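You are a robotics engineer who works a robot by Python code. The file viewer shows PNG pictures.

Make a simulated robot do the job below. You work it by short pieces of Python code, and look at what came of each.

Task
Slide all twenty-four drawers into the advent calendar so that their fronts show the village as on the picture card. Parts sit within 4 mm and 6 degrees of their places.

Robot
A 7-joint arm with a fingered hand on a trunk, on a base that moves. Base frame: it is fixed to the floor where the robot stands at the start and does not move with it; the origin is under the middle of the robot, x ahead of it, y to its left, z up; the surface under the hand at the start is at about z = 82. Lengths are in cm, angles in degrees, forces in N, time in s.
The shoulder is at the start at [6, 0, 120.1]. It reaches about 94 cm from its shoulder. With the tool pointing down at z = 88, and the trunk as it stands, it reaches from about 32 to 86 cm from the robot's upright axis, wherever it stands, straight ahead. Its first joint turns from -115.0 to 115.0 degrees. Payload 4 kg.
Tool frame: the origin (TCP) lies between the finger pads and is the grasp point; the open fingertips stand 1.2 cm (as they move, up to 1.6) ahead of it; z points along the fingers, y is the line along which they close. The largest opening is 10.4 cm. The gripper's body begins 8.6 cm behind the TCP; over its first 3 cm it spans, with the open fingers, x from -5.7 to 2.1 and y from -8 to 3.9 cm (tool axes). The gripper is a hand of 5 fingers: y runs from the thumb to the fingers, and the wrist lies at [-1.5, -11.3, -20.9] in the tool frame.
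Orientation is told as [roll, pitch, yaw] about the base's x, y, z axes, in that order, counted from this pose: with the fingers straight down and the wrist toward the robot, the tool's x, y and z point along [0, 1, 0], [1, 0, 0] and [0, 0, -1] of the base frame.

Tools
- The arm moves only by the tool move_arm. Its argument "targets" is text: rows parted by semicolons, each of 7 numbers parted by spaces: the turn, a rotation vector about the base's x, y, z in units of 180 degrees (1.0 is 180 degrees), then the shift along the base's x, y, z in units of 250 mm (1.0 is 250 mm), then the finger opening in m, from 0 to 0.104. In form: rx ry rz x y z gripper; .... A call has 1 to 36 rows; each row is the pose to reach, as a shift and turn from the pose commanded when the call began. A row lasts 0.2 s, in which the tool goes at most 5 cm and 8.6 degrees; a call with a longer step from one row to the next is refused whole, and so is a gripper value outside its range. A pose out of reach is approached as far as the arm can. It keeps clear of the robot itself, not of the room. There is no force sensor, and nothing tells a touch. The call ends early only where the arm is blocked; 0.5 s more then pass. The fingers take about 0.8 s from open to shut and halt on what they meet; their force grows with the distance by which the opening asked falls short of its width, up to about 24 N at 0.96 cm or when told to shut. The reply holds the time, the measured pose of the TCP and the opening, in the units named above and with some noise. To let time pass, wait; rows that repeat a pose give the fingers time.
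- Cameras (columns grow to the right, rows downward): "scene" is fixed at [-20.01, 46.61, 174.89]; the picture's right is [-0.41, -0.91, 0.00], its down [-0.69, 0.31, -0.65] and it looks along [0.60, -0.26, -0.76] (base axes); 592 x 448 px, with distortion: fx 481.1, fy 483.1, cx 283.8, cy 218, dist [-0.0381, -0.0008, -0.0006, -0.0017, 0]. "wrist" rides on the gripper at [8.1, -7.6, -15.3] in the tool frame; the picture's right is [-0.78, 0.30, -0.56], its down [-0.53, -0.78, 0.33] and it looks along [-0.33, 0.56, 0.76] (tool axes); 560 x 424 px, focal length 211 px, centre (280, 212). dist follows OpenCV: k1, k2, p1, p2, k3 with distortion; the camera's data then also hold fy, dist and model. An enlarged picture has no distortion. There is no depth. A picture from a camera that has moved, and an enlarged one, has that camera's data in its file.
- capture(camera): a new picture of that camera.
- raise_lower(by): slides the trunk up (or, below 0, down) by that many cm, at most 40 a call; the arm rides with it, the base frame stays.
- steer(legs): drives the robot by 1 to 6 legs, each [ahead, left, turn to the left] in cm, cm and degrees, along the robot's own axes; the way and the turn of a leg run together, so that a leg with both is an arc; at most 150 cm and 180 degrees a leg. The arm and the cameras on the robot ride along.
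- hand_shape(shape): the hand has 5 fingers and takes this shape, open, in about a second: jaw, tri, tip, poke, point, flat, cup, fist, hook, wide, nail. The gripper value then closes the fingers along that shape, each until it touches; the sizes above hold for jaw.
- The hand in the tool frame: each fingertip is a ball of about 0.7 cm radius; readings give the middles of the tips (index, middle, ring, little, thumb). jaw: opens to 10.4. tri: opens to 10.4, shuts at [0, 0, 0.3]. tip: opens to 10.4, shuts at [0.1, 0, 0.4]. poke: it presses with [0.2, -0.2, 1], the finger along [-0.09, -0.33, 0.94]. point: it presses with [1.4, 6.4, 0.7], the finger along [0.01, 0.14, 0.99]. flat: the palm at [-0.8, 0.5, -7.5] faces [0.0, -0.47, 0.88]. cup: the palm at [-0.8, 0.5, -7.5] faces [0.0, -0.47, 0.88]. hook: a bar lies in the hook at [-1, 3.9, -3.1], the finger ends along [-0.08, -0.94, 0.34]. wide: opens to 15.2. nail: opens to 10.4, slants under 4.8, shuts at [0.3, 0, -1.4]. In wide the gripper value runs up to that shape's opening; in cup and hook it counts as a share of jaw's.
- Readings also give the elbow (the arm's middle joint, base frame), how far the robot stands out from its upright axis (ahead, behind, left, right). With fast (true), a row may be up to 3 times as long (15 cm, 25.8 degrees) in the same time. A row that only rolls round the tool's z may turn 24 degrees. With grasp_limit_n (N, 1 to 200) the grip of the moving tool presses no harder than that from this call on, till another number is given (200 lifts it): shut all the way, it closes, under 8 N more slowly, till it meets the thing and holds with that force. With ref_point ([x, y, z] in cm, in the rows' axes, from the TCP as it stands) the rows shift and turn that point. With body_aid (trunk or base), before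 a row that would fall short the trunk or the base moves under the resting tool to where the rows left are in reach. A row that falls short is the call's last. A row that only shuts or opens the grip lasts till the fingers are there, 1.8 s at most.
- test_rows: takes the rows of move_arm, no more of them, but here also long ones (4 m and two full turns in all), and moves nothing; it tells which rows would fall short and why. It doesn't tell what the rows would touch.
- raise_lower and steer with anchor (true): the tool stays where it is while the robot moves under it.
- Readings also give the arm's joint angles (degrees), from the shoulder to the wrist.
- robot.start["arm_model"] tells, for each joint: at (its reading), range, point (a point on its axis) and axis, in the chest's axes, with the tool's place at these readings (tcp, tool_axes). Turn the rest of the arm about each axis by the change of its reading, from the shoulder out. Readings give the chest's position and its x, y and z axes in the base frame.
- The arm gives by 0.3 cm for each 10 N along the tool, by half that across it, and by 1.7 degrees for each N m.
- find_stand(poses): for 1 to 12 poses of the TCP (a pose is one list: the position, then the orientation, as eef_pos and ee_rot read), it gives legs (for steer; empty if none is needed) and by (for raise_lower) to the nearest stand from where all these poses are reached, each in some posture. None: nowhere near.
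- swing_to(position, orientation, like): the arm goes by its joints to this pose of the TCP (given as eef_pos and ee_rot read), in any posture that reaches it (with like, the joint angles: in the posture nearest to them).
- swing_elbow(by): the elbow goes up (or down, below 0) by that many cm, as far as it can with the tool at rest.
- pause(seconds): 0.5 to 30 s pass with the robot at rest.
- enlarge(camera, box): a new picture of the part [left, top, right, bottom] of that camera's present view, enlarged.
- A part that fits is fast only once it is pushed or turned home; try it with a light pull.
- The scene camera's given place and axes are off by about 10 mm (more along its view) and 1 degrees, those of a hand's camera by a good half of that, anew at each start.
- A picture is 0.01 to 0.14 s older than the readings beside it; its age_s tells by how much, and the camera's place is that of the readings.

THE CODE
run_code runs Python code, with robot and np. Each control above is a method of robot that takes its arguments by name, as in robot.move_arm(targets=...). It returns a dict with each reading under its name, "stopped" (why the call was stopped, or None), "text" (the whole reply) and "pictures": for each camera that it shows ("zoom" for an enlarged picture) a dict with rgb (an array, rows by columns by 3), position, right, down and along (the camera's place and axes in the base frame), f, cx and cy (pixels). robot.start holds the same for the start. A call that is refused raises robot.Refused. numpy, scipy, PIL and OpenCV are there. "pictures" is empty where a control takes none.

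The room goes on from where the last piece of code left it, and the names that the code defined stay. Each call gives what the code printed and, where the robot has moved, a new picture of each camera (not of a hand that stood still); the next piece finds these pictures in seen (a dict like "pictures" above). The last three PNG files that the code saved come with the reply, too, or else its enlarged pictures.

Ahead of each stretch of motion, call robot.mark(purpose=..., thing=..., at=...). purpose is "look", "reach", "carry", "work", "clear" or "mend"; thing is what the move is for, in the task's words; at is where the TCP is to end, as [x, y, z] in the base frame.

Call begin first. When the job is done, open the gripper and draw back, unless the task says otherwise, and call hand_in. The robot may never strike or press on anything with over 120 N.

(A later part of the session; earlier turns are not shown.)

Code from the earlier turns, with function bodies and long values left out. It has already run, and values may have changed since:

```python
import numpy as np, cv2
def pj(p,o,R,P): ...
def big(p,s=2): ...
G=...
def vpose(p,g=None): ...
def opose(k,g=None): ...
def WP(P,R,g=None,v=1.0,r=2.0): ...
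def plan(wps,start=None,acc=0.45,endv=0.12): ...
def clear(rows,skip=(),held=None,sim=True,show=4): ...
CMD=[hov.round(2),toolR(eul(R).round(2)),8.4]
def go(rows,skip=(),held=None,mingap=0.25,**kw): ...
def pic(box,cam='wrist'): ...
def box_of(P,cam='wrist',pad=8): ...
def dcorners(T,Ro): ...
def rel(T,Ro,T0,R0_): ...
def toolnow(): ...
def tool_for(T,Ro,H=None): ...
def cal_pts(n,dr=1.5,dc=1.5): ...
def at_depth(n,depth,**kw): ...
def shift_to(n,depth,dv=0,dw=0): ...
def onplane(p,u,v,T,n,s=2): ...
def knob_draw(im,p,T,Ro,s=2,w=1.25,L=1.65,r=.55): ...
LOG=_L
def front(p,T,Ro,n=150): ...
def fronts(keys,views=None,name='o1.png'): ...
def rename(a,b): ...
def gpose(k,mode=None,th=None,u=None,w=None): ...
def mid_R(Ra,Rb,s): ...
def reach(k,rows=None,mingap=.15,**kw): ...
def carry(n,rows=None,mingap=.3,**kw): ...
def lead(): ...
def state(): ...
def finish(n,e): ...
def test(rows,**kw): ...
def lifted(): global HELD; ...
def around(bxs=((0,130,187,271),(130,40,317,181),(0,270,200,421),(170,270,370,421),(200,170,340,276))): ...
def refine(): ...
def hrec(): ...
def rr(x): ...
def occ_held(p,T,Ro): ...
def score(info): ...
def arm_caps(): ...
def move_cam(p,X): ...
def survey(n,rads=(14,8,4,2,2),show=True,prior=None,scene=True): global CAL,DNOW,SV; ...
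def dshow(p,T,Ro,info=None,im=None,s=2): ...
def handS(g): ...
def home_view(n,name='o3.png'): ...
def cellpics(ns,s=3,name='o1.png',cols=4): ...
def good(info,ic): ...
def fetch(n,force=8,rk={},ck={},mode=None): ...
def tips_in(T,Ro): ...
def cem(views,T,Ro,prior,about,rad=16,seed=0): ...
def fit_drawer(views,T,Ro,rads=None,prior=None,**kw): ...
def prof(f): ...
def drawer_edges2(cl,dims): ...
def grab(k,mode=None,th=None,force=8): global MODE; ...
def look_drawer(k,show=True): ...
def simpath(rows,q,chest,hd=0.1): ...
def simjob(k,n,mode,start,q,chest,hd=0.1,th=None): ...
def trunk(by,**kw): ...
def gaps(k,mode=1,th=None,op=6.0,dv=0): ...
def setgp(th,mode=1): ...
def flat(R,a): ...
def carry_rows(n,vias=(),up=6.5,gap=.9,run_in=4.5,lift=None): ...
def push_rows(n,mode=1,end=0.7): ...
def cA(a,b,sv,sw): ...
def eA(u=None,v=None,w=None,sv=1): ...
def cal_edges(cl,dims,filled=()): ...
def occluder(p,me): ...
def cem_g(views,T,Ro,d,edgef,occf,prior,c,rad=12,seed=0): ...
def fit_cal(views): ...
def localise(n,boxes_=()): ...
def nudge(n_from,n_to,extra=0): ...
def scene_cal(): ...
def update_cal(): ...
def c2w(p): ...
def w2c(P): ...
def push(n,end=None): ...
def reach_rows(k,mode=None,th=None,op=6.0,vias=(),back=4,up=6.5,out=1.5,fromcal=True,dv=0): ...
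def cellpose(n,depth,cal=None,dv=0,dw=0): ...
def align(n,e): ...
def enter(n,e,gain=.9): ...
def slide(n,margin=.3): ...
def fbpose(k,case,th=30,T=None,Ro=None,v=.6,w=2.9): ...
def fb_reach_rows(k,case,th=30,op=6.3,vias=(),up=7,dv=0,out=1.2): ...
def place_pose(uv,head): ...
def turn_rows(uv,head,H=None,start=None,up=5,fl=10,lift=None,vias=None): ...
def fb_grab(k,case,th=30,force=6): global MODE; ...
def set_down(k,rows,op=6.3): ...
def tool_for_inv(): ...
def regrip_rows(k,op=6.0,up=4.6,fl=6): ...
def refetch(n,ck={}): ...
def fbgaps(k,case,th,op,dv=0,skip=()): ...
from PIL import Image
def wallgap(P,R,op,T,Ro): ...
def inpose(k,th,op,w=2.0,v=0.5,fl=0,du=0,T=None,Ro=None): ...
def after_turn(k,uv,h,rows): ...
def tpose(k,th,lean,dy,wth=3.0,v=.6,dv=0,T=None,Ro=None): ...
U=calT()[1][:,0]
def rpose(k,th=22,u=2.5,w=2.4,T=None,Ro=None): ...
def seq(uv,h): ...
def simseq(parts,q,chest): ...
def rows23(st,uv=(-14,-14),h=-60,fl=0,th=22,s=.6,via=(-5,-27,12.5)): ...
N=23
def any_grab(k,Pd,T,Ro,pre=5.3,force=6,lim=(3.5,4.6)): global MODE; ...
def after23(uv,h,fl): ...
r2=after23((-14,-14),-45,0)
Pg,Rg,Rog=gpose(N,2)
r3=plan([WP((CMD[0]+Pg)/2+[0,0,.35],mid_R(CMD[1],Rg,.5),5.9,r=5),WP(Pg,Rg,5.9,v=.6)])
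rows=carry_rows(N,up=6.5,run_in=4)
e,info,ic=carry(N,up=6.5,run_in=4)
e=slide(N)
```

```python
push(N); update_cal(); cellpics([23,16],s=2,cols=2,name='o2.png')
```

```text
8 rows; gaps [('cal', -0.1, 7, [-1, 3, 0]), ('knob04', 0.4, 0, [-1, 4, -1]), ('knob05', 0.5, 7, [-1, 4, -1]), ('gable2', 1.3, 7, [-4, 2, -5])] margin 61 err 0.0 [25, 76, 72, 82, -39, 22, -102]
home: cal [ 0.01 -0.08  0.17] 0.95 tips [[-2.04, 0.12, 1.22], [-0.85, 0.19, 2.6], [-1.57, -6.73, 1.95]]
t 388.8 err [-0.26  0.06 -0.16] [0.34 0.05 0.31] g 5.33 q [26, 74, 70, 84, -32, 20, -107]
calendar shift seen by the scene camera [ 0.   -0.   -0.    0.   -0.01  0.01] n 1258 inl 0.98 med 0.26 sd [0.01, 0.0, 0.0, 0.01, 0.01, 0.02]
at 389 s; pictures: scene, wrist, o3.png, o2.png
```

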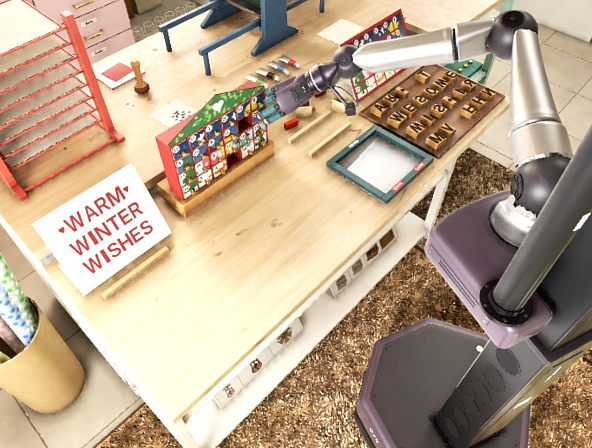

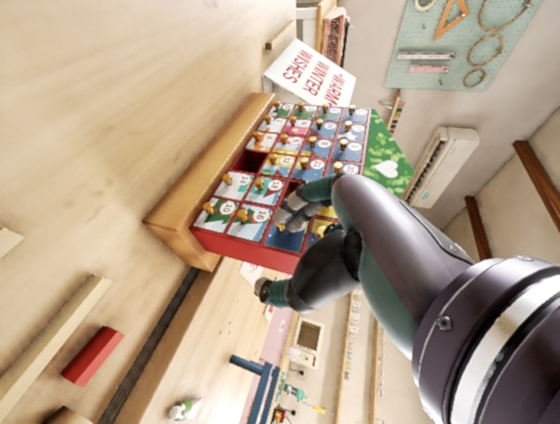

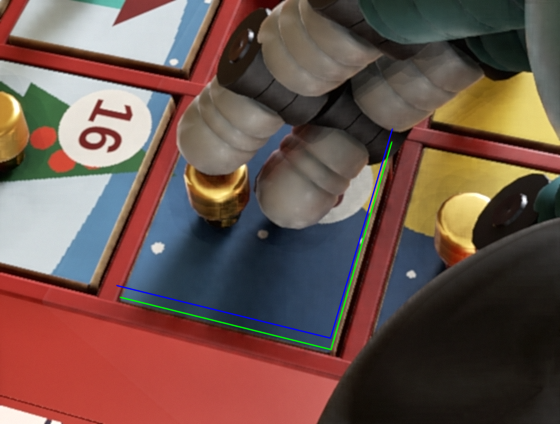

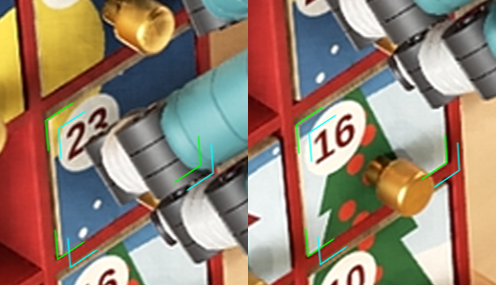

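```python
N=7; T0,Ro0,_=opose(N)
for th in (-8,-14,-20,-26):
  for v,w in ((0,3.1),(-.4,3.0),(-.7,2.9),(-.9,2.9)):
    P,R,Rh=fbpose(N,'F',th,v=v,w=w); o=clear([(P,R,6.3),(P+Rh@[.1,0,1.5],R,6.3),(P+Rh@[1,0,6],R,6.3)],sim=False,show=0)[0]
    h=handS(4.5); tp=(h[[21,43,103],:3]@R.T+P-T0)@Ro0
    print(th,v,w,[(n,round(float(x[0]),1),x[2]) for n,x in o[:4]],tp[:,1:].round(1).tolist())
```

```text
-8 0 3.1 [('k7', 0.2, [1, 4, 0]), (7, 0.7, [0, -4, 0]), ('card', 0.9, [-4, 2, -5]), ('tray', 1.4, [0, -4, 0])] [[-0.8, 2.6], [0.9, 2.8], [-1.8, 11.9]]
-8 -0.4 3.0 [('k7', 0.3, [-1, 4, 0]), (7, 0.7, [0, -4, 0]), ('card', 1.3, [-4, 2, -5]), ('tray', 1.4, [0, -4, 0])] [[-1.2, 2.5], [0.5, 2.7], [-2.2, 11.8]]
-8 -0.7 2.9 [('k7', 0.2, [-1, 4, 0]), (7, 0.7, [0, -4, 0]), ('tray', 1.5, [0, -4, 0]), ('card', 1.6, [-4, 2, -5])] [[-1.5, 2.4], [0.2, 2.6], [-2.5, 11.7]]
-8 -0.9 2.9 [('k7', 0.2, [-1, 4, 0]), (7, 0.7, [0, -4, 0]), ('tray', 1.6, [0, -4, 0]), ('table', 1.6, [1, 4, 0])] [[-1.7, 2.4], [0.0, 2.6], [-2.7, 11.7]]
-14 0 3.1 [('k7', 0.1, [1, 4, 0]), (7, 0.7, [0, -4, 0]), ('tray', 1.4, [0, -4, 0]), ('card', 1.5, [-4, 2, -5])] [[-0.8, 2.5], [1.0, 2.9], [-2.8, 11.7]]
-14 -0.4 3.0 [('k7', 0.2, [1, 4, 0]), (7, 0.7, [0, -4, 0]), ('tray', 1.4, [0, -4, 0]), ('table', 1.7, [1, 4, 0])] [[-1.2, 2.4], [0.6, 2.8], [-3.2, 11.6]]
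-14 -0.7 2.9 [('k7', 0.3, [-1, 4, 0]), (7, 0.7, [0, -4, 0]), ('tray', 1.5, [0, -4, 0]), ('table', 1.6, [1, 4, 0])] [[-1.5, 2.3], [0.3, 2.7], [-3.5, 11.5]]
-14 -0.9 2.9 [('k7', 0.3, [-1, 4, 0]), (7, 0.7, [0, -4, 0]), ('table', 1.6, [1, 4, 0]), ('tray', 1.6, [0, -4, 0])] [[-1.7, 2.3], [0.1, 2.7], [-3.7, 11.5]]
-20 0 3.1 [('k7', -0.0, [1, 4, 0]), (7, 0.7, [0, -4, 0]), ('tray', 1.4, [0, -4, 0]), ('table', 1.7, [1, 4, 0])] [[-0.7, 2.4], [1.0, 3.0], [-3.6, 11.4]]
-20 -0.4 3.0 [('k7', 0.1, [1, 4, 0]), (7, 0.7, [0, -4, 0]), ('tray', 1.4, [0, -4, 0]), ('table', 1.6, [1, 4, 0])] [[-1.1, 2.3], [0.6, 2.9], [-4.0, 11.3]]
-20 -0.7 2.9 [('k7', 0.3, [1, 4, 0]), (7, 0.7, [0, -4, 0]), ('table', 1.5, [1, 4, 0]), ('tray', 1.5, [0, -4, 0])] [[-1.4, 2.2], [0.3, 2.8], [-4.3, 11.2]]
-20 -0.9 2.9 [('k7', 0.4, [-1, 4, 0]), (7, 0.7, [0, -4, 0]), ('table', 1.5, [1, 4, 0]), ('tray', 1.6, [0, -4, 0])] [[-1.6, 2.2], [0.1, 2.8], [-4.5, 11.2]]
-26 0 3.1 [('k7', -0.1, [1, 4, 0]), (7, 0.7, [0, -4, 0]), ('tray', 1.4, [0, -4, 0]), ('table', 1.6, [1, 4, 0])] [[-0.6, 2.3], [1.0, 3.1], [-4.5, 10.9]]
-26 -0.4 3.0 [('k7', -0.0, [1, 4, 0]), (7, 0.7, [0, -4, 0]), ('tray', 1.4, [0, -4, 0]), ('table', 1.5, [1, 4, 0])] [[-1.0, 2.2], [0.6, 3.0], [-4.9, 10.8]]
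-26 -0.7 2.9 [('k7', 0.2, [1, 4, 0]), (7, 0.7, [0, -4, 0]), ('table', 1.4, [1, 4, 0]), ('tray', 1.5, [0, -4, 0])] [[-1.3, 2.1], [0.3, 2.9], [-5.2, 10.7]]
-26 -0.9 2.9 [('k7', 0.4, [1, 4, 0]), (7, 0.7, [0, -4, 0]), ('table', 1.4, [1, 4, 0]), ('tray', 1.6, [0, -4, 0])] [[-1.5, 2.1], [0.1, 2.9], [-5.4, 10.7]]
at 389 s; pictures: none, as the robot has not moved
```

```python
TH7,V7=-12,-.2
P,R,Rh=fbpose(N,'F',TH7,v=V7,w=3.35)
r1=plan([WP(CMD[0]-4.5*U+[0,0,.3],CMD[1],CMD[2],r=2.5),WP(c2w([-7,-33,13]),mid_R(CMD[1],R,.62),6.3,r=7),WP(P+Rh@[.8,0,6],R,6.3,r=2.5),WP(P,R,6.3,v=.4)])
test(r1)
def seq7(uv,h,P,R,Hh,fl=0,fl2=0,fl3=10):
    st=(P,R,0); Pe,Re=tool_for(*place_pose(uv,h),Hh)
    r2=turn_rows(uv,h,H=Hh,start=st,up=6,vias=[WP(c2w([-8,-30,10]),flat(mid_R(R,Re,.45),fl),0,r=8)])
    T,Ro=place_pose(uv,h); sg=G[('d',N)].copy(); G[('d',N)]=np.array([T[0],T[1],np.degrees(np.arctan2(Ro[1,0],Ro[0,0]))])
    Pg,Rg,Rog=gpose(N,1); P0,R0=r2[-1][:2]; Pa=P0+[0,0,4.2]; Pb=Pg+Rog@[-.8,0,4.9]
    r3=plan([WP(Pa,R0,6.3,v=.6,r=1.5),WP((Pa+Pb)/2+[0,0,.8],flat(mid_R(R0,Rg,.5),fl2),6,r=10),WP(Pb,Rg,6,r=1.5),WP(Pg,Rg,6,v=.42)],start=(P0,R0,6.3))
    H2=((opose(N)[0]-Pg)@Rg,Rg.T@Ro); G[('d',N)]=sg
    Pt,Rt=tool_for(*cellpose(N,-.9),H2); r4=plan([WP(Pg+[0,0,5.5],Rg,0,v=.7,r=3),WP(c2w([-14,-8,14]),flat(mid_R(Rg,Rt,.5),fl3),0,r=8),WP(Pt-4.5*U,Rt,0,r=3.5),WP(Pt+3*U,Rt,0,v=.4)],start=(Pg,Rg,0),endv=.06)
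    return [('out',r2),('regrip',r3),('in',r4)]
Hh=((T0-P)@R,R.T@Ro0)
for uv,h in (((-15,-12),120),((-15,-12),100),((-15,-12),80)):
    for fl in (0,15):
        print(uv,h,fl); simseq([('reach',r1)]+seq7(uv,h,P,R,Hh,fl=fl),LOG[-1]['q'],LOG[-1]['chest'])
```

```text
16 rows; gaps [('k7', 0.4, 15, [1, 4, 0]), (7, 0.7, 15, [0, -4, 0]), ('knob15', 0.8, 0, [-1, 3, 0]), ('knob05', 1.4, 0, [-1, 4, 0])] margin 57 err 0.0 [11, 69, 17, 61, -1, 16, -44]
    every row is in reach
(-15, -12) 120 0
   reach    n16 [11, 69, 17, 61, 0, 16, -45] margin 56 elbow min 60 dq 7 err 0.00
   out      n13 [-77, 76, -58, 81, 24, 49, 66] margin 34 elbow min 61 dq 15 err 0.00
   regrip   n18 [21, 80, 48, 79, 10, 37, -51] margin 34 elbow min 79 dq 15 err 0.00
   in       n21 [-14, 75, 66, 72, 62, -92, -11] margin 12 elbow min 72 dq 13 err 0.00
(-15, -12) 120 15
   reach    n16 [11, 69, 17, 61, 0, 16, -45] margin 56 elbow min 60 dq 7 err 0.00
   out      n14 [-81, 86, -72, 81, 44, 55, 54] margin 30 elbow min 61 dq 17 err 0.00
   regrip   n18 [-2, 67, 10, 79, 63, 52, -80] margin 30 elbow min 79 dq 17 err 0.00
   in       n21 [-57, 57, -19, 72, 129, -49, -15] margin 0 elbow min 72 dq 32 err 6.89
(-15, -12) 100 0
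   reach    n16 [11, 69, 17, 61, 0, 16, -45] margin 56 elbow min 60 dq 7 err 0.00
   out      n15 [-71, 79, -58, 71, 25, 66, 82] margin 39 elbow min 61 dq 13 err 0.00
   regrip   n18 [32, 83, 56, 95, -12, 11, -24] margin 38 elbow min 71 dq 19 err 0.00
   in       n18 [-18, 67, 52, 72, 74, -83, -7] margin 25 elbow min 72 dq 12 err 0.00
(-15, -12) 100 15
   reach    n16 [11, 69, 17, 61, 0, 16, -45] margin 56 elbow min 60 dq 7 err 0.00
   out      n16 [-75, 86, -70, 71, 39, 71, 74] margin 35 elbow min 61 dq 16 err 0.00
   regrip   n18 [28, 79, 51, 95, 19, 12, -52] margin 33 elbow min 71 dq 26 err 0.00
   in       n18 [-13, 77, 68, 72, 59, -93, -12] margin 10 elbow min 72 dq 13 err 0.00
(-15, -12) 80 0
   reach    n16 [11, 69, 17, 61, 0, 16, -45] margin 56 elbow min 60 dq 7 err 0.00
   out      n18 [-64, 81, -57, 60, 27, 82, 97] margin 32 elbow min 60 dq 12 err 0.00
   regrip   n18 [21, 69, 39, 107, -34, -20, 25] margin 32 elbow min 60 dq 18 err 0.00
   in       n16 [-29, 59, 31, 72, 90, -72, -6] margin 31 elbow min 72 dq 13 err 0.00
(-15, -12) 80 15
   reach    n16 [11, 69, 17, 61, 0, 16, -45] margin 56 elbow min 60 dq 7 err 0.00
   out      n18 [-67, 86, -67, 60, 37, 85, 93] margin 28 elbow min 60 dq 15 err 0.00
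   regrip   n18 [25, 73, 46, 107, -23, -17, 8] margin 29 elbow min 60 dq 23 err 0.00
   in       n16 [-24, 62, 40, 72, 83, -77, -6] margin 31 elbow min 72 dq 11 err 0.00
at 389 s; pictures: scene, wrist
```

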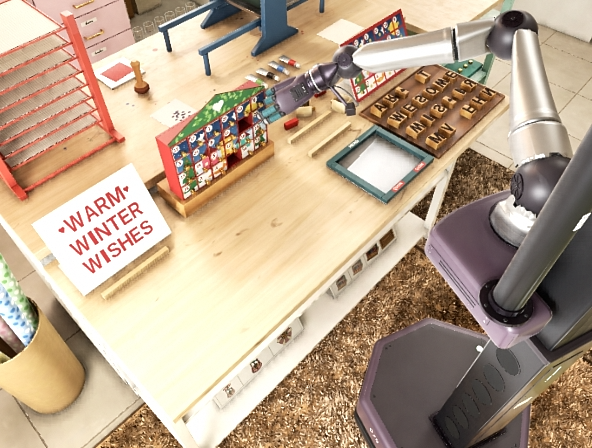

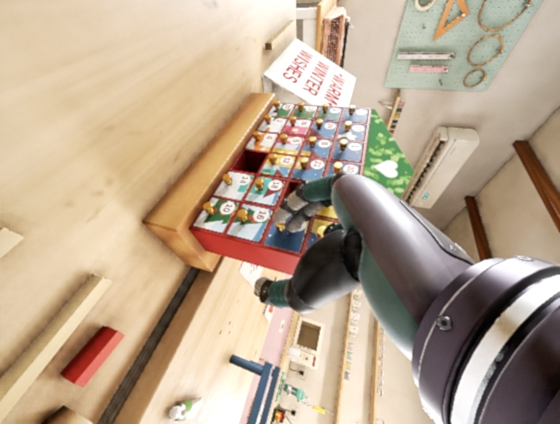

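```python
def seq7b(uv,h,P,R,Hh,fl=0,fl2=0,fl3=0):
    st=(P,R,0); Pe,Re=tool_for(*place_pose(uv,h),Hh)
    r2=turn_rows(uv,h,H=Hh,start=st,up=6,vias=[WP(c2w([-8,-30,10]),flat(mid_R(R,Re,.45),fl),0,r=8)])
    T,Ro=place_pose(uv,h); sg=G[('d',N)].copy(); G[('d',N)]=np.array([T[0],T[1],np.degrees(np.arctan2(Ro[1,0],Ro[0,0]))])
    Pg,Rg,Rog=gpose(N,2); P0,R0=r2[-1][:2]; Pa=P0+[0,0,4.2]; Pb=Pg+Rog@[-.8,0,4.9]
    r3=plan([WP(Pa,R0,6.3,v=.6,r=1.5),WP((Pa+Pb)/2+[0,0,.8],flat(mid_R(R0,Rg,.5),fl2),6,r=10),WP(Pb,Rg,6,r=1.5),WP(Pg,Rg,6,v=.42)],start=(P0,R0,6.3))
    H2=((opose(N)[0]-Pg)@Rg,Rg.T@Ro); G[('d',N)]=sg
    Pt,Rt=tool_for(*cellpose(N,-.9),H2); r4=plan([WP(Pg+[0,0,5.5],Rg,0,v=.7,r=3),WP(c2w([-14,-9,14]),flat(mid_R(Rg,Rt,.5),fl3),0,r=8),WP(Pt-4.5*U,Rt,0,r=3.5),WP(Pt+3*U,Rt,0,v=.4)],start=(Pg,Rg,0),endv=.06)
    P6,R6,Ro6=gpose(6,1); st=r4[-1]
    r5=plan([WP(st[0]-5*U,st[1],5.2,r=3),WP(c2w([-9,-24,14]),flat(mid_R(st[1],R6,.55),5),6,r=8),WP(P6+Ro6@[-1,0,6],R6,6,r=2.5),WP(P6,R6,6,v=.4)],start=st)
    return [('out',r2),('regrip',r3),('in',r4),('reach6',r5)]
for uv,h in (((-15,-12),-110),((-15,-12),-90),((-15,-12),-70)):
    for fl3 in (0,12):
        print(uv,h,fl3); simseq([('reach',r1)]+seq7b(uv,h,P,R,Hh,fl3=fl3),LOG[-1]['q'],LOG[-1]['chest'])
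```

```text
(-15, -12) -110 0
   reach    n16 [11, 69, 17, 61, 0, 16, -45] margin 56 elbow min 60 dq 7 err 0.00
   out      n13 [14, 64, 45, 97, -14, 14, -77] margin 54 elbow min 61 dq 7 err 0.00
   regrip   n17 [-88, 97, -74, 77, 33, 50, 24] margin 21 elbow min 76 dq 16 err 0.00
   in       n20 [-32, 50, -16, 82, -84, -45, 5] margin 17 elbow min 77 dq 14 err 0.00
   reach6   n23 [6, 75, 13, 60, -79, -13, 108] margin 47 elbow min 59 dq 17 err 0.00
(-15, -12) -110 12
   reach    n16 [11, 69, 17, 61, 0, 16, -45] margin 56 elbow min 60 dq 7 err 0.00
   out      n13 [14, 64, 45, 97, -14, 14, -77] margin 54 elbow min 61 dq 7 err 0.00
   regrip   n17 [-88, 97, -74, 77, 33, 50, 24] margin 21 elbow min 76 dq 16 err 0.00
   in       n20 [-47, 56, -40, 82, -71, -58, 8] margin 13 elbow min 77 dq 12 err 0.00
   reach6   n23 [-4, 75, -7, 60, -70, -23, 117] margin 47 elbow min 59 dq 14 err 0.00
(-15, -12) -90 0
   reach    n16 [11, 69, 17, 61, 0, 16, -45] margin 56 elbow min 60 dq 7 err 0.00
   out      n14 [17, 71, 52, 88, -18, 33, -94] margin 59 elbow min 61 dq 6 err 0.00
   regrip   n17 [-96, 97, -74, 92, 52, 28, -3] margin 14 elbow min 88 dq 15 err 0.00
   in       n17 [-21, 49, 1, 82, -94, -36, 5] margin 15 elbow min 82 dq 18 err 0.00
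   reach6   n23 [19, 81, 39, 60, -75, 0, 81] margin 47 elbow min 59 dq 14 err 0.00
(-15, -12) -90 12
   reach    n16 [11, 69, 17, 61, 0, 16, -45] margin 56 elbow min 60 dq 7 err 0.00
   out      n14 [17, 71, 52, 88, -18, 33, -94] margin 59 elbow min 61 dq 6 err 0.00
   regrip   n17 [-96, 97, -74, 92, 52, 28, -3] margin 14 elbow min 88 dq 15 err 0.00
   in       n17 [-39, 52, -26, 82, -79, -50, 6] margin 14 elbow min 82 dq 15 err 0.00
   reach6   n23 [1, 75, 3, 60, -74, -18, 113] margin 47 elbow min 59 dq 15 err 0.00
(-15, -12) -70 0
   reach    n16 [11, 69, 17, 61, 0, 16, -45] margin 56 elbow min 60 dq 7 err 0.00
   out      n17 [15, 76, 57, 78, -22, 52, -108] margin 59 elbow min 61 dq 6 err 0.00
   regrip   n17 [-70, 62, -28, 104, 66, -27, -64] margin 37 elbow min 78 dq 16 err 0.00
   in       n15 [-13, 50, 14, 82, -103, -30, 6] margin 36 elbow min 82 dq 21 err 0.00
   reach6   n23 [18, 81, 39, 60, -46, 0, 53] margin 47 elbow min 59 dq 7 err 0.00
(-15, -12) -70 12
   reach    n16 [11, 69, 17, 61, 0, 16, -45] margin 56 elbow min 60 dq 7 err 0.00
   out      n17 [15, 76, 57, 78, -22, 52, -108] margin 59 elbow min 61 dq 6 err 0.00
   regrip   n17 [-70, 62, -28, 104, 66, -27, -64] margin 37 elbow min 78 dq 16 err 0.00
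   in       n15 [-28, 49, -9, 82, -88, -41, 4] margin 33 elbow min 82 dq 18 err 0.00
   reach6   n23 [11, 77, 23, 60, -84, -8, 104] margin 47 elbow min 59 dq 22 err 0.00
at 389 s; pictures: none, as the robot has not moved
```

```python
robot.mark(purpose='reach',thing='drawer 7',at=P.round(1).tolist()); go(r1,mingap=.3); state()
T,Ro,info=look_drawer(N); Pd,Rd,_=fbpose(N,'F',TH7,T,Ro,v=V7,w=3.12); print('offset',(Pd-toolnow()[0])@Ro,tips_in(T,Ro).round(2))
```

```text
16 rows; gaps [('k7', 0.4, 15, [1, 4, 0]), (7, 0.7, 15, [0, -4, 0]), ('knob15', 0.8, 0, [-1, 3, 0]), ('knob05', 1.4, 0, [-1, 4, 0])] margin 57 err 0.0 [11, 69, 17, 61, -1, 16, -44]
t 392.7 err [ 0.05 -0.11 -0.28] [ 0.31 -0.05  0.23] g 6.25 q [10, 68, 15, 62, 6, 15, -50]
drawer 7 against model [ 0.12  0.19 -0.02  0.19 -0.31 -0.12] 152 0.89
offset [ 0.27  0.   -0.09] [[-1.69 -1.02  2.7 ]
 [-1.74  0.71  2.99]
 [ 6.04 -0.06  2.88]]
at 393 s; pictures: scene, wrist, o2.png
```

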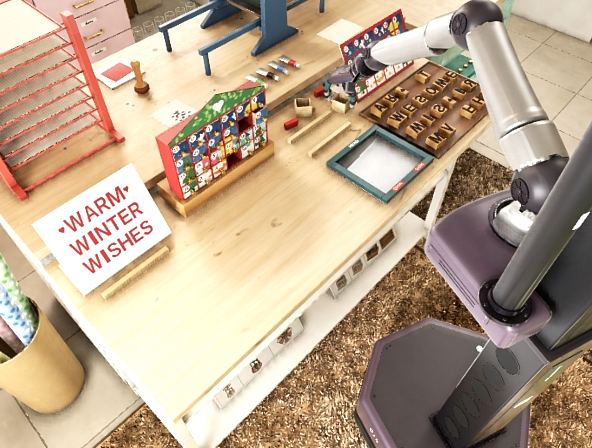

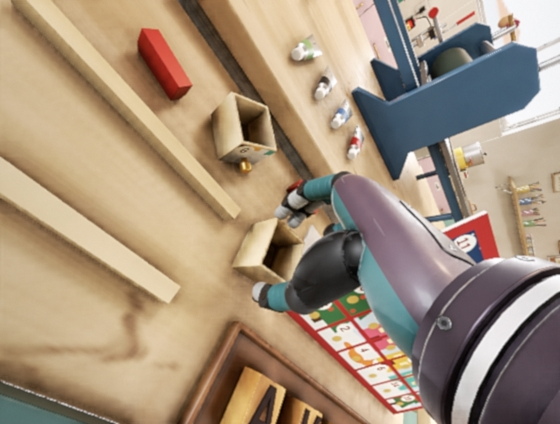

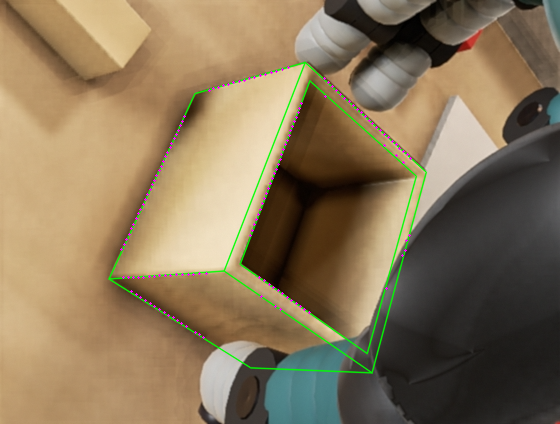

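```python
T6,Ro6,_=opose(6); p6=pic(box_of(dcorners(T6,Ro6),pad=12)); T,Ro_,i6=fit_drawer([p6],T6,Ro6,prior=(.3,.3,.12,.3,.3,3)); print('6',rel(T,Ro_,T6,Ro6),i6['n'],i6['inl']); Image.fromarray(dshow(p6,T,Ro_,i6,s=1)).save('far.png')
T,Ro,info=look_drawer(N); any_grab(N,Pd,T,Ro,pre=5.7,lim=(3.9,5.1))
for uv,h in (((-15,-13),95),((-15,-13),85),((-15,-6),95),((-15,-6),105)):
    parts=seq7(uv,h,CMD[0],CMD[1],HELD); print(uv,h); simseq(parts,LOG[-1]['q'],LOG[-1]['chest']); test(parts[0][1],held=HELD)
```

```text
6 [-0.22 -0.06  0.01 -0.41  0.12 -0.7 ] 219 0.85
drawer 7 against model [ 0.12  0.19 -0.02  0.19 -0.31 -0.14] 149 0.89
closed 4.3 [ 0.19  0.1   0.07  0.5  -0.62 -0.7 ] 142 0.8 tips [[-0.56, -0.89, 2.54], [-0.67, 0.59, 2.83], [5.29, -0.09, 2.74]]
(-15, -13) 95
   out      n16 [-72, 82, -62, 70, 29, 69, 83] margin 39 elbow min 63 dq 13 err 0.00
   regrip   n17 [34, 83, 56, 98, -16, 6, -19] margin 36 elbow min 71 dq 21 err 0.00
   in       n18 [-19, 66, 50, 73, 76, -82, -7] margin 27 elbow min 72 dq 11 err 0.00
16 rows; gaps [('table', 0.0, 15, [2, 2, 3]), ('knob03', 0.7, 13, [8, -8, -16]), ('knob13', 0.9, 15, [8, -8, -16]), ('knob04', 1.6, 11, [8, -8, -16])] margin 40 err 0.0 [-72, 81, -61, 70, 28, 68, 83]
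    every row is in reach
(-15, -13) 85
   out      n17 [-68, 83, -62, 65, 30, 76, 91] margin 37 elbow min 63 dq 12 err 0.00
   regrip   n17 [30, 77, 50, 104, -29, -9, 6] margin 37 elbow min 65 dq 21 err 0.00
   in       n17 [-24, 62, 40, 73, 84, -77, -6] margin 31 elbow min 72 dq 11 err 0.00
17 rows; gaps [('knob04', -0.5, 13, [8, -8, -16]), ('table', 0.0, 16, [2, 2, 3]), ('cal', 0.6, 15, [8, -8, -16]), ('knob03', 0.6, 14, [8, -8, -16])] margin 38 err 0.0 [-68, 82, -60, 65, 28, 76, 91]
    every row is in reach
(-15, -6) 95
   out      n16 [-74, 83, -61, 63, 29, 76, 89] margin 36 elbow min 62 dq 13 err 0.00
   regrip   n17 [23, 80, 53, 100, -24, -3, -2] margin 32 elbow min 63 dq 21 err 0.00
   in       n18 [-23, 63, 42, 73, 82, -78, -6] margin 32 elbow min 72 dq 10 err 0.00
16 rows; gaps [('table', 0.0, 15, [2, 2, 3]), ('knob02', 0.6, 13, [8, -8, -16]), ('knob12', 0.9, 15, [8, -8, -16]), ('knob03', 1.7, 11, [8, -8, -16])] margin 37 err 0.0 [-74, 83, -60, 62, 27, 76, 90]
    every row is in reach
(-15, -6) 105
   out      n15 [-78, 83, -62, 68, 29, 68, 81] margin 33 elbow min 63 dq 14 err 0.00
   regrip   n17 [24, 83, 56, 94, -9, 10, -26] margin 31 elbow min 68 dq 20 err 0.00
   in       n19 [-18, 67, 53, 73, 74, -84, -7] margin 24 elbow min 72 dq 10 err 0.00
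15 rows; gaps [('table', 0.0, 14, [2, 2, 3]), ('card', 1.8, 0, [-4, 2, -5]), ('bar1', 2.1, 0, [2, 2, 3]), ('knob02', 2.6, 11, [8, -8, -16])] margin 33 err 0.0 [-78, 82, -61, 68, 27, 68, 82]
    every row is in reach
at 395 s; pictures: scene, wrist, far.png, o2.png
```

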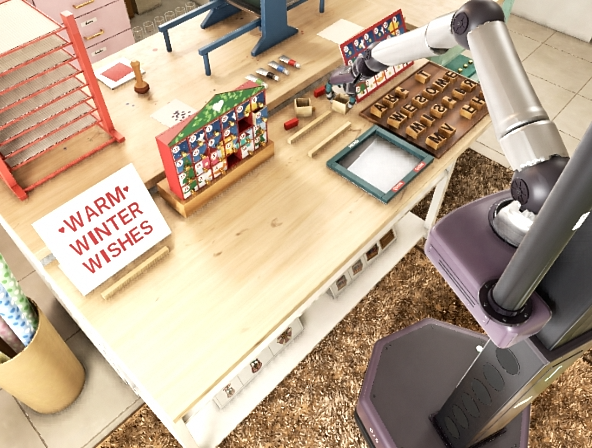

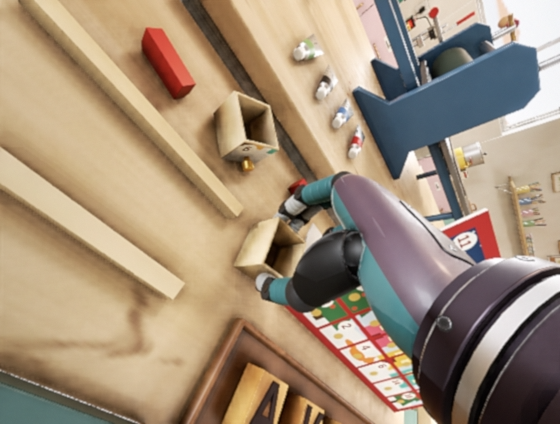

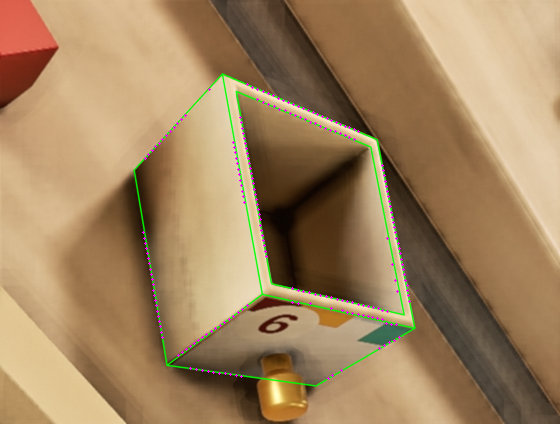

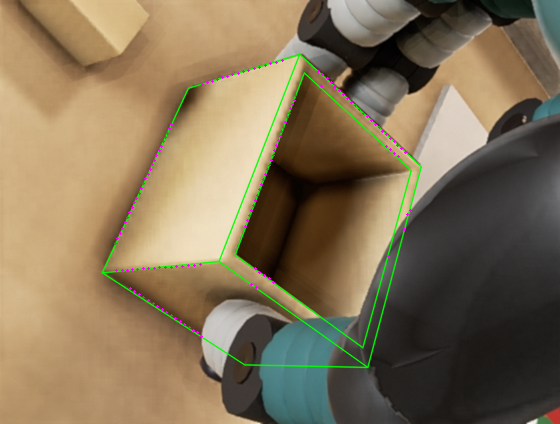

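```python
Hh=(HELD[0]+CMD[1].T@np.array([0,0,-.1]),HELD[1])
parts=seq7((-19,-11),95,CMD[0],CMD[1],Hh); simseq(parts,LOG[-1]['q'],LOG[-1]['chest']); r2=parts[0][1]
o=clear(r2,held=HELD)[0]; assert min(v[0] for n,v in o if n!='table')>1.2
set_down(N,r2)
r3=regrip_rows(N,up=4.3,fl=0); test(r3); simseq([('regrip',r3)],LOG[-1]['q'],LOG[-1]['chest'])
```

```text
out      n16 [-78, 80, -62, 79, 30, 67, 84] margin 32 elbow min 63 dq 13 err 0.00
   regrip   n17 [35, 81, 54, 107, -37, -1, 3] margin 30 elbow min 79 dq 21 err 0.00
   in       n18 [-24, 62, 40, 73, 84, -76, -6] margin 30 elbow min 72 dq 11 err 0.00
16 rows; gaps [('table', 0.1, 15, [2, 2, 3]), ('card', 1.8, 0, [-4, 2, -5]), ('bar1', 2.1, 0, [2, 2, 3]), ('frame', 2.7, 10, [-2, 2, 4])] margin 33 err 0.0 [-78, 79, -60, 79, 28, 66, 85]
16 rows; gaps [('table', 0.1, 15, [2, 2, 3]), ('card', 1.8, 0, [-4, 2, -5]), ('bar1', 2.1, 0, [2, 2, 3]), ('frame', 2.7, 10, [-2, 2, 4])] margin 33 err 0.0 [-78, 79, -60, 79, 28, 66, 85]
t 399.2 err [ 0.16 -0.04 -0.18] [0.03 0.12 0.15] g 6.29 q [-78, 81, -63, 78, 31, 67, 83]
set down [ 0.    0.15 -0.08  0.11 -0.19 -0.51] 157 0.92
17 rows; gaps [('table', 0.6, 16, [-1, 4, 0]), (7, 0.8, 15, [0, -4, 0]), ('k7', 1.8, 16, [-3, 1, -4]), ('frame', 2.0, 16, [-4, 2, -7])] margin 30 err 0.0 [35, 80, 54, 107, -38, -1, 4]
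    every row is in reach
   regrip   n17 [35, 81, 54, 107, -34, -1, 1] margin 30 elbow min 79 dq 21 err 0.00
at 399 s; pictures: scene, wrist, o1.png
```

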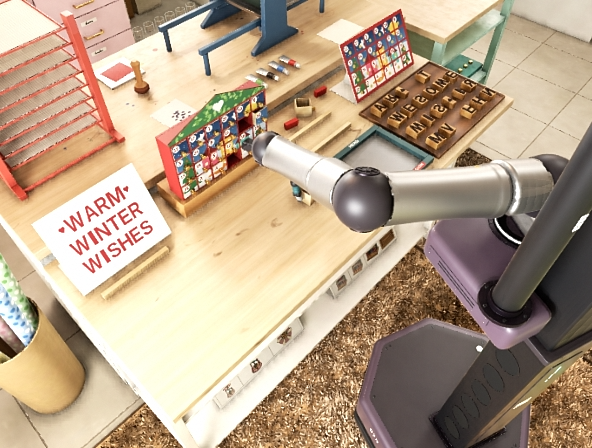

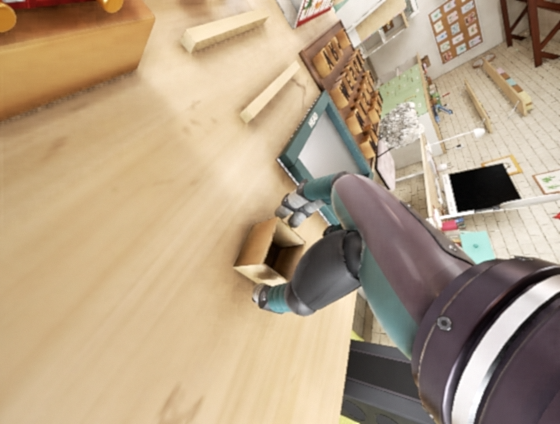

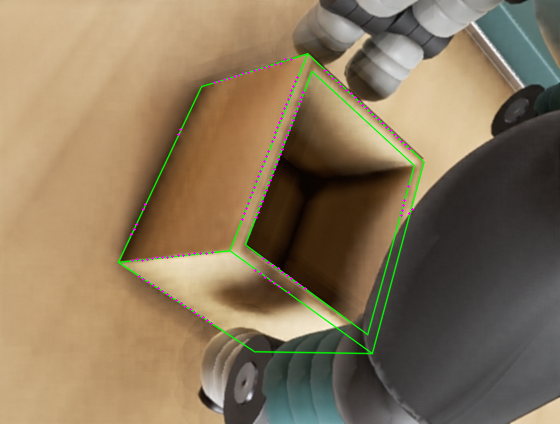

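```python
reach(N,rows=r3); state(); grab(N,mode=1); lifted()
Pt,Rt=tool_for(*cellpose(N,-.9))
for fl3 in (0,8,14):
    ck=dict(up=5.5,vias=[WP(c2w([-15,-9,14]),flat(mid_R(CMD[1],Rt,.5),fl3),0,r=8)]); rows=carry_rows(N,**ck); test(rows,held=HELD); simseq([('in',rows)],LOG[-1]['q'],LOG[-1]['chest'])
```

```text
17 rows; gaps [('table', 0.6, 16, [-1, 4, 0]), (7, 0.8, 15, [0, -4, 0]), ('k7', 1.8, 16, [-3, 1, -4]), ('frame', 2.0, 16, [-4, 2, -7])] margin 30 err 0.0 [35, 80, 54, 107, -38, -1, 4]
t 403.9 err [ 0.15  0.01 -0.2 ] [-0.21  0.08 -0.09] g 6.04 q [36, 81, 54, 106, -25, 0, -10]
drawer 7 against model [ 0.1  -0.18  0.02 -0.11  0.31  0.35] 233 0.9
grasp offset [ 0.14 -0.05  0.28]
closed 4.0 [-0.06  0.05 -0.03  0.05  0.26 -0.57] 216 0.89 tips [[1.87, -2.73, 2.54], [0.59, -2.78, 1.41], [1.06, 2.67, 2.0]]
16 rows; gaps [('cal', 0.9, 15, [4, 2, 2]), ('knob04', 1.1, 15, [4, 0, 2]), ('table', 2.0, 0, [1, -2, 4]), ('knob15', 2.2, 15, [1, 3, 0])] margin 31 err 0.0 [-26, 57, 35, 80, 87, -74, 0]
    every row is in reach
   in       n16 [-25, 57, 36, 80, 86, -75, 0] margin 31 elbow min 80 dq 12 err 0.00
17 rows; gaps [('cal', 0.9, 16, [4, 2, 2]), ('knob04', 1.1, 16, [4, 0, 2]), ('table', 1.9, 0, [1, -2, 4]), ('knob15', 2.2, 16, [1, 3, 0])] margin 29 err 0.0 [-22, 60, 43, 80, 81, -79, -1]
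    every row is in reach
   in       n17 [-20, 61, 46, 80, 79, -81, -1] margin 29 elbow min 80 dq 10 err 0.00
17 rows; gaps [('cal', 0.9, 16, [4, 2, 2]), ('knob04', 1.1, 16, [4, 0, 2]), ('table', 1.9, 0, [1, -2, 4]), ('knob15', 2.2, 16, [1, 3, 0])] margin 28 err 0.0 [-19, 63, 49, 80, 77, -83, -1]
    every row is in reach
   in       n17 [-17, 65, 53, 80, 74, -85, -2] margin 26 elbow min 80 dq 11 err 0.00
at 406 s; pictures: scene, wrist, o2.png
```

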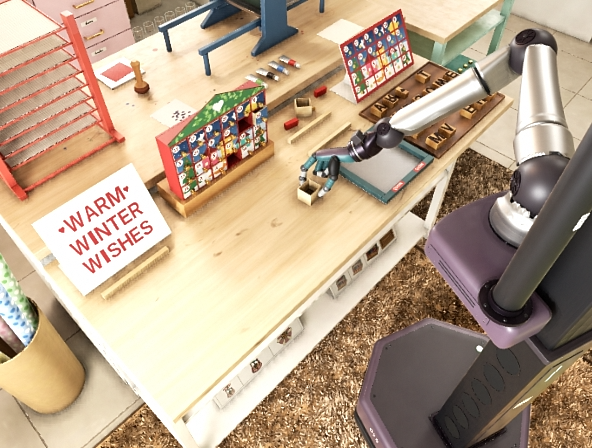

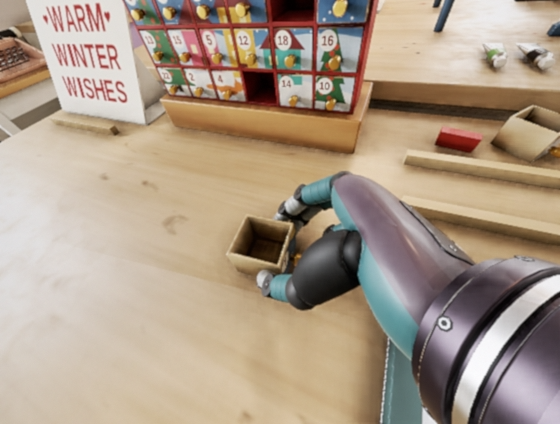

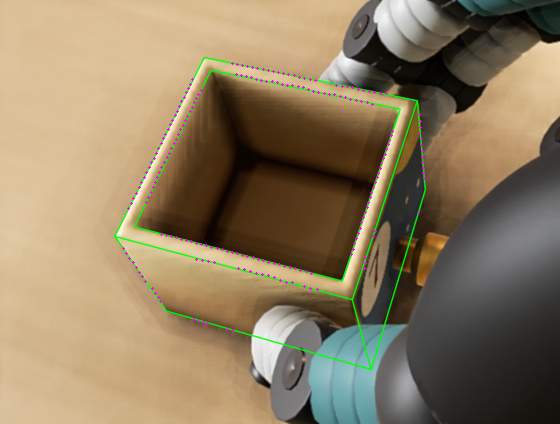

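```python
ck=dict(up=5.5,vias=[WP(c2w([-15,-9,14]),flat(mid_R(CMD[1],Rt,.5),2),0,r=8)])
e,info,ic=carry(N,**ck); state(); print(good(info,ic))
```

```text
16 rows; gaps [('cal', 0.9, 15, [4, 2, 2]), ('knob04', 1.1, 15, [4, 0, 2]), ('table', 2.0, 0, [1, -2, 4]), ('knob15', 2.2, 15, [1, 3, 0])] margin 31 err 0.0 [-25, 58, 37, 80, 85, -76, 0]
cell [-0.94 -0.06 -0.37 -0.05 -0.33  0.47] | slip [ 0.03 -0.02 -0.01 -0.13 -0.53  0.54] n [150] 0.91 | cal [-0.01 -0.01  0.09] 0.05 0.95
t 409.2 err [ 0.04 -0.   -0.23] [-0.03  0.35 -0.15] g 3.94 q [-22, 59, 42, 82, 82, -78, 1]
True
at 409 s; pictures: scene, wrist, o1.png
```

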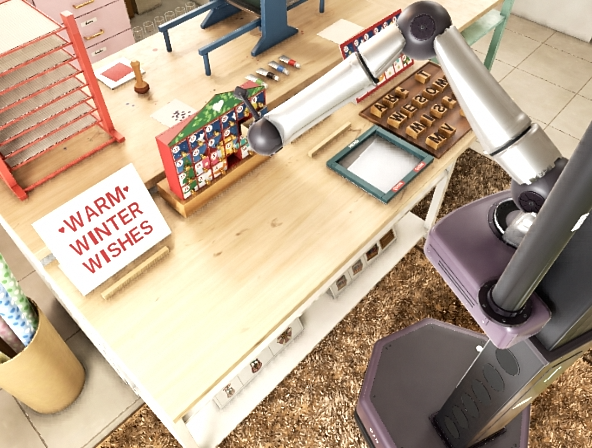

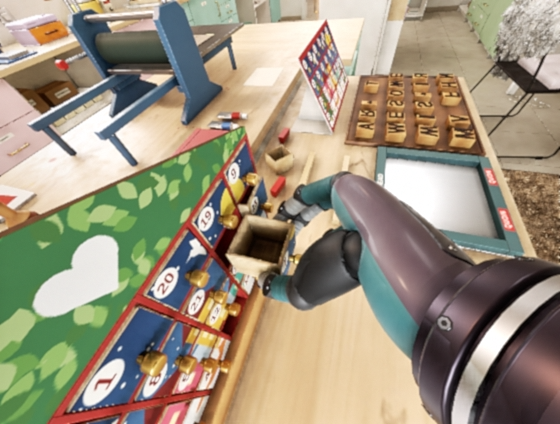

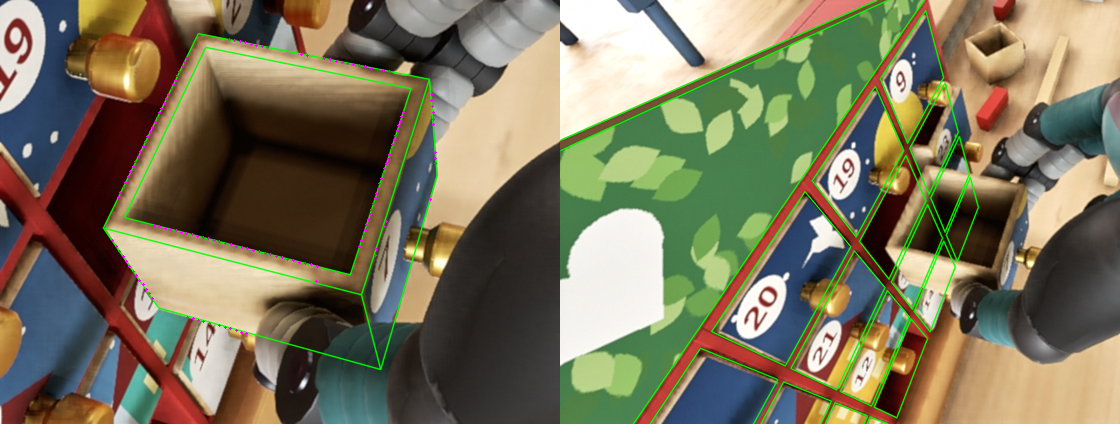

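```python
T,Ro=cellpose(23,3.3,CAL); p=pic(box_of(dcorners(T,Ro),pad=10)); im=big(p,2); o,Rv=vpose(p); d=G['dd']
Th,Rh_=cellpose(23,d[1],CAL,dw=-.1)
for du,col in ((0,(0,255,0)),(-1,(0,255,255)),(-2,(255,0,255))):
    uv,_=pj(p,o,Rv,np.array([[du,d[0]/2,d[2]],[du,-d[0]/2,d[2]],[du,-d[0]/2,0]])@Rh_.T+Th); cv2.polylines(im,[((uv+.5)*2*16).astype(np.int32)],False,col,1,cv2.LINE_AA,4)
Image.fromarray(im).save('o1.png')
print(e, tips_in(Th,Rh_).round(2))
```

```text
[-0.94 -0.06 -0.37 -0.05 -0.33  0.47] [[-3.86  2.09  2.37]
 [-5.2   2.12  1.18]
 [-4.66  7.49  1.84]]
at 409 s; pictures: o1.png
```

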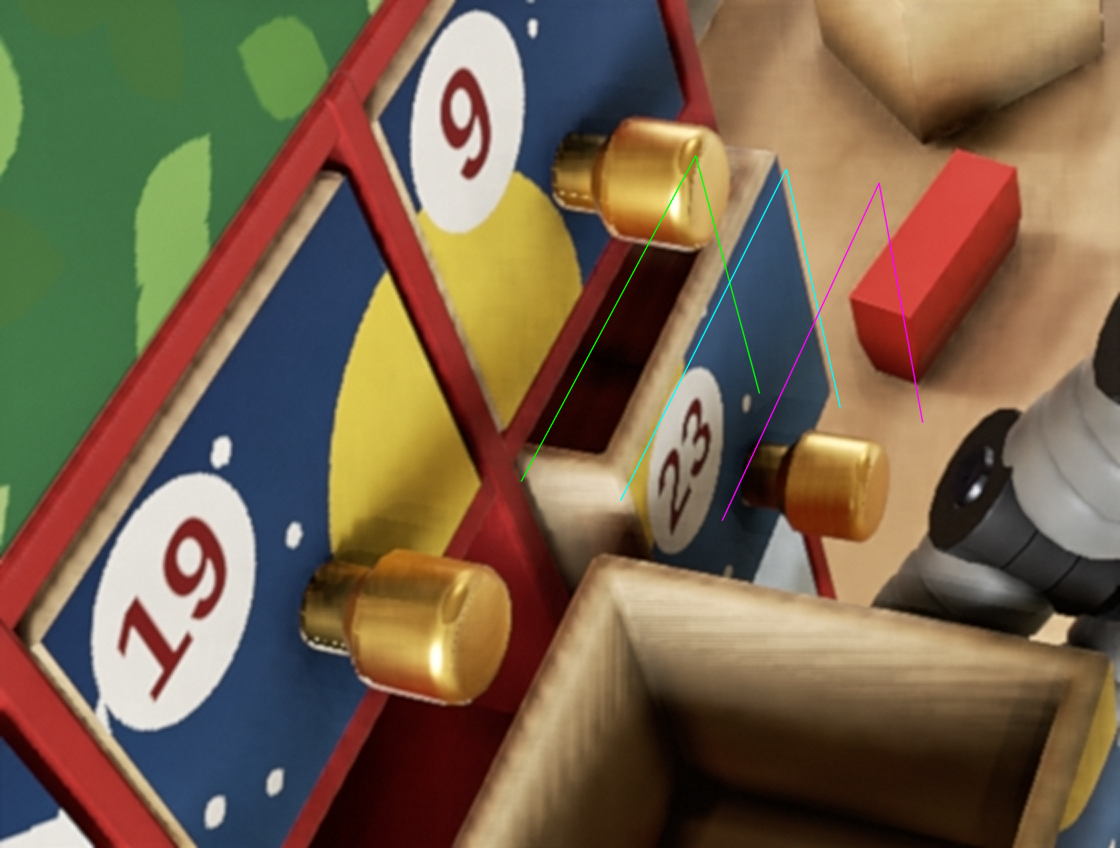

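```python
e=align(N,e); e=enter(N,e); e=slide(N); print(e)
```

```text
cell [-0.43  0.09 -0.01  0.07 -0.49  0.51] | slip [-0.01  0.01  0.01  0.1   0.05 -0.01] n [143] 0.98 | cal [ 0.03 -0.06 -0.01] 0.05 0.97
cell [ 0.34  0.04  0.06  0.19 -0.3   0.48] | slip [-0.01  0.02  0.03  0.15  0.07  0.02] n [118] 0.96 | cal [-0.06  0.12  0.05] 0.04 0.96
cell [ 1.89 -0.04 -0.    0.15 -0.33  0.49] | slip [ 0.   -0.01 -0.01 -0.04 -0.12  0.06] n [84] 0.95 | cal [-0.04  0.07 -0.03] 0.07 0.96
[ 1.89 -0.04 -0.    0.15 -0.33  0.49]
at 413 s; pictures: scene, wrist, o1.png
```

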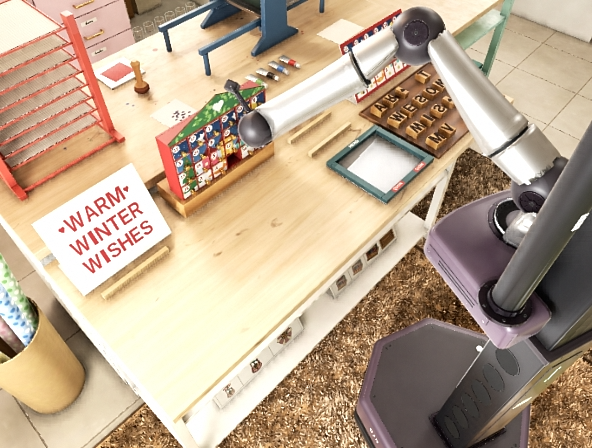

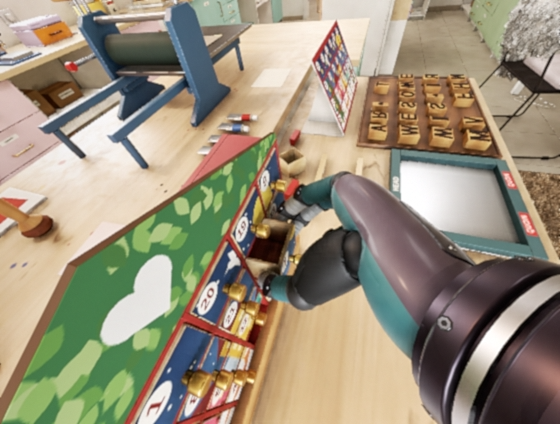

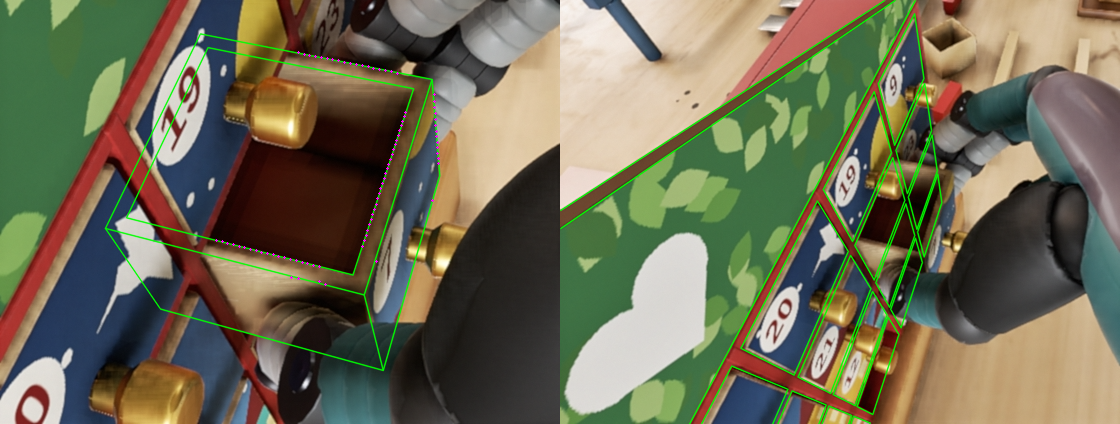

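```python
push(N); update_cal()
def outview(n,name='o1.png',s=2):
    d=G['dd']; p=pic(box_of(np.r_[cal_pts(n,.8,.8)],pad=6)); qs,X,ic,sh=localise(n); move_cam(p,X); im=big(p,s); o,Rv=vpose(p); Th,Rh_=cellpose(n,d[1],dw=-.1)
    for du,col in ((0,(0,255,0)),(-.4,(0,255,255))):
        uv,_=pj(p,o,Rv,np.array([[du,d[0]/2,0],[du,d[0]/2,d[2]],[du,-d[0]/2,d[2]],[du,-d[0]/2,0]])@Rh_.T+Th); cv2.polylines(im,[((uv+.5)*s*16).astype(np.int32)],False,col,1,cv2.LINE_AA,4)
    Image.fromarray(im).save(name)
outview(23)
```

```text
9 rows; gaps [('cal', -0.1, 8, [1, 3, 0]), ('knob04', 0.0, 8, [1, 4, -2]), ('knob05', 0.1, 0, [1, 4, -2]), ('knob15', 0.6, 0, [-1, 3, 0])] margin 37 err 0.0 [-30, 62, 35, 69, 88, -76, -5]
home: cal [0.02 0.02 0.11] 0.95 tips [[-1.03, -0.09, 2.46], [-2.45, -0.01, 1.31], [-1.63, 6.78, 1.91]]
t 415.8 err [-0.22 -0.08 -0.22] [-0.13  0.35 -0.45] g 5.29 q [-27, 64, 41, 71, 83, -80, -4]
calendar shift seen by the scene camera [-0.01  0.   -0.    0.   -0.01 -0.03] n 708 inl 0.98 med 0.27 sd [0.01, 0.01, 0.0, 0.01, 0.01, 0.03]
at 416 s; pictures: scene, wrist, o3.png, o1.png
```

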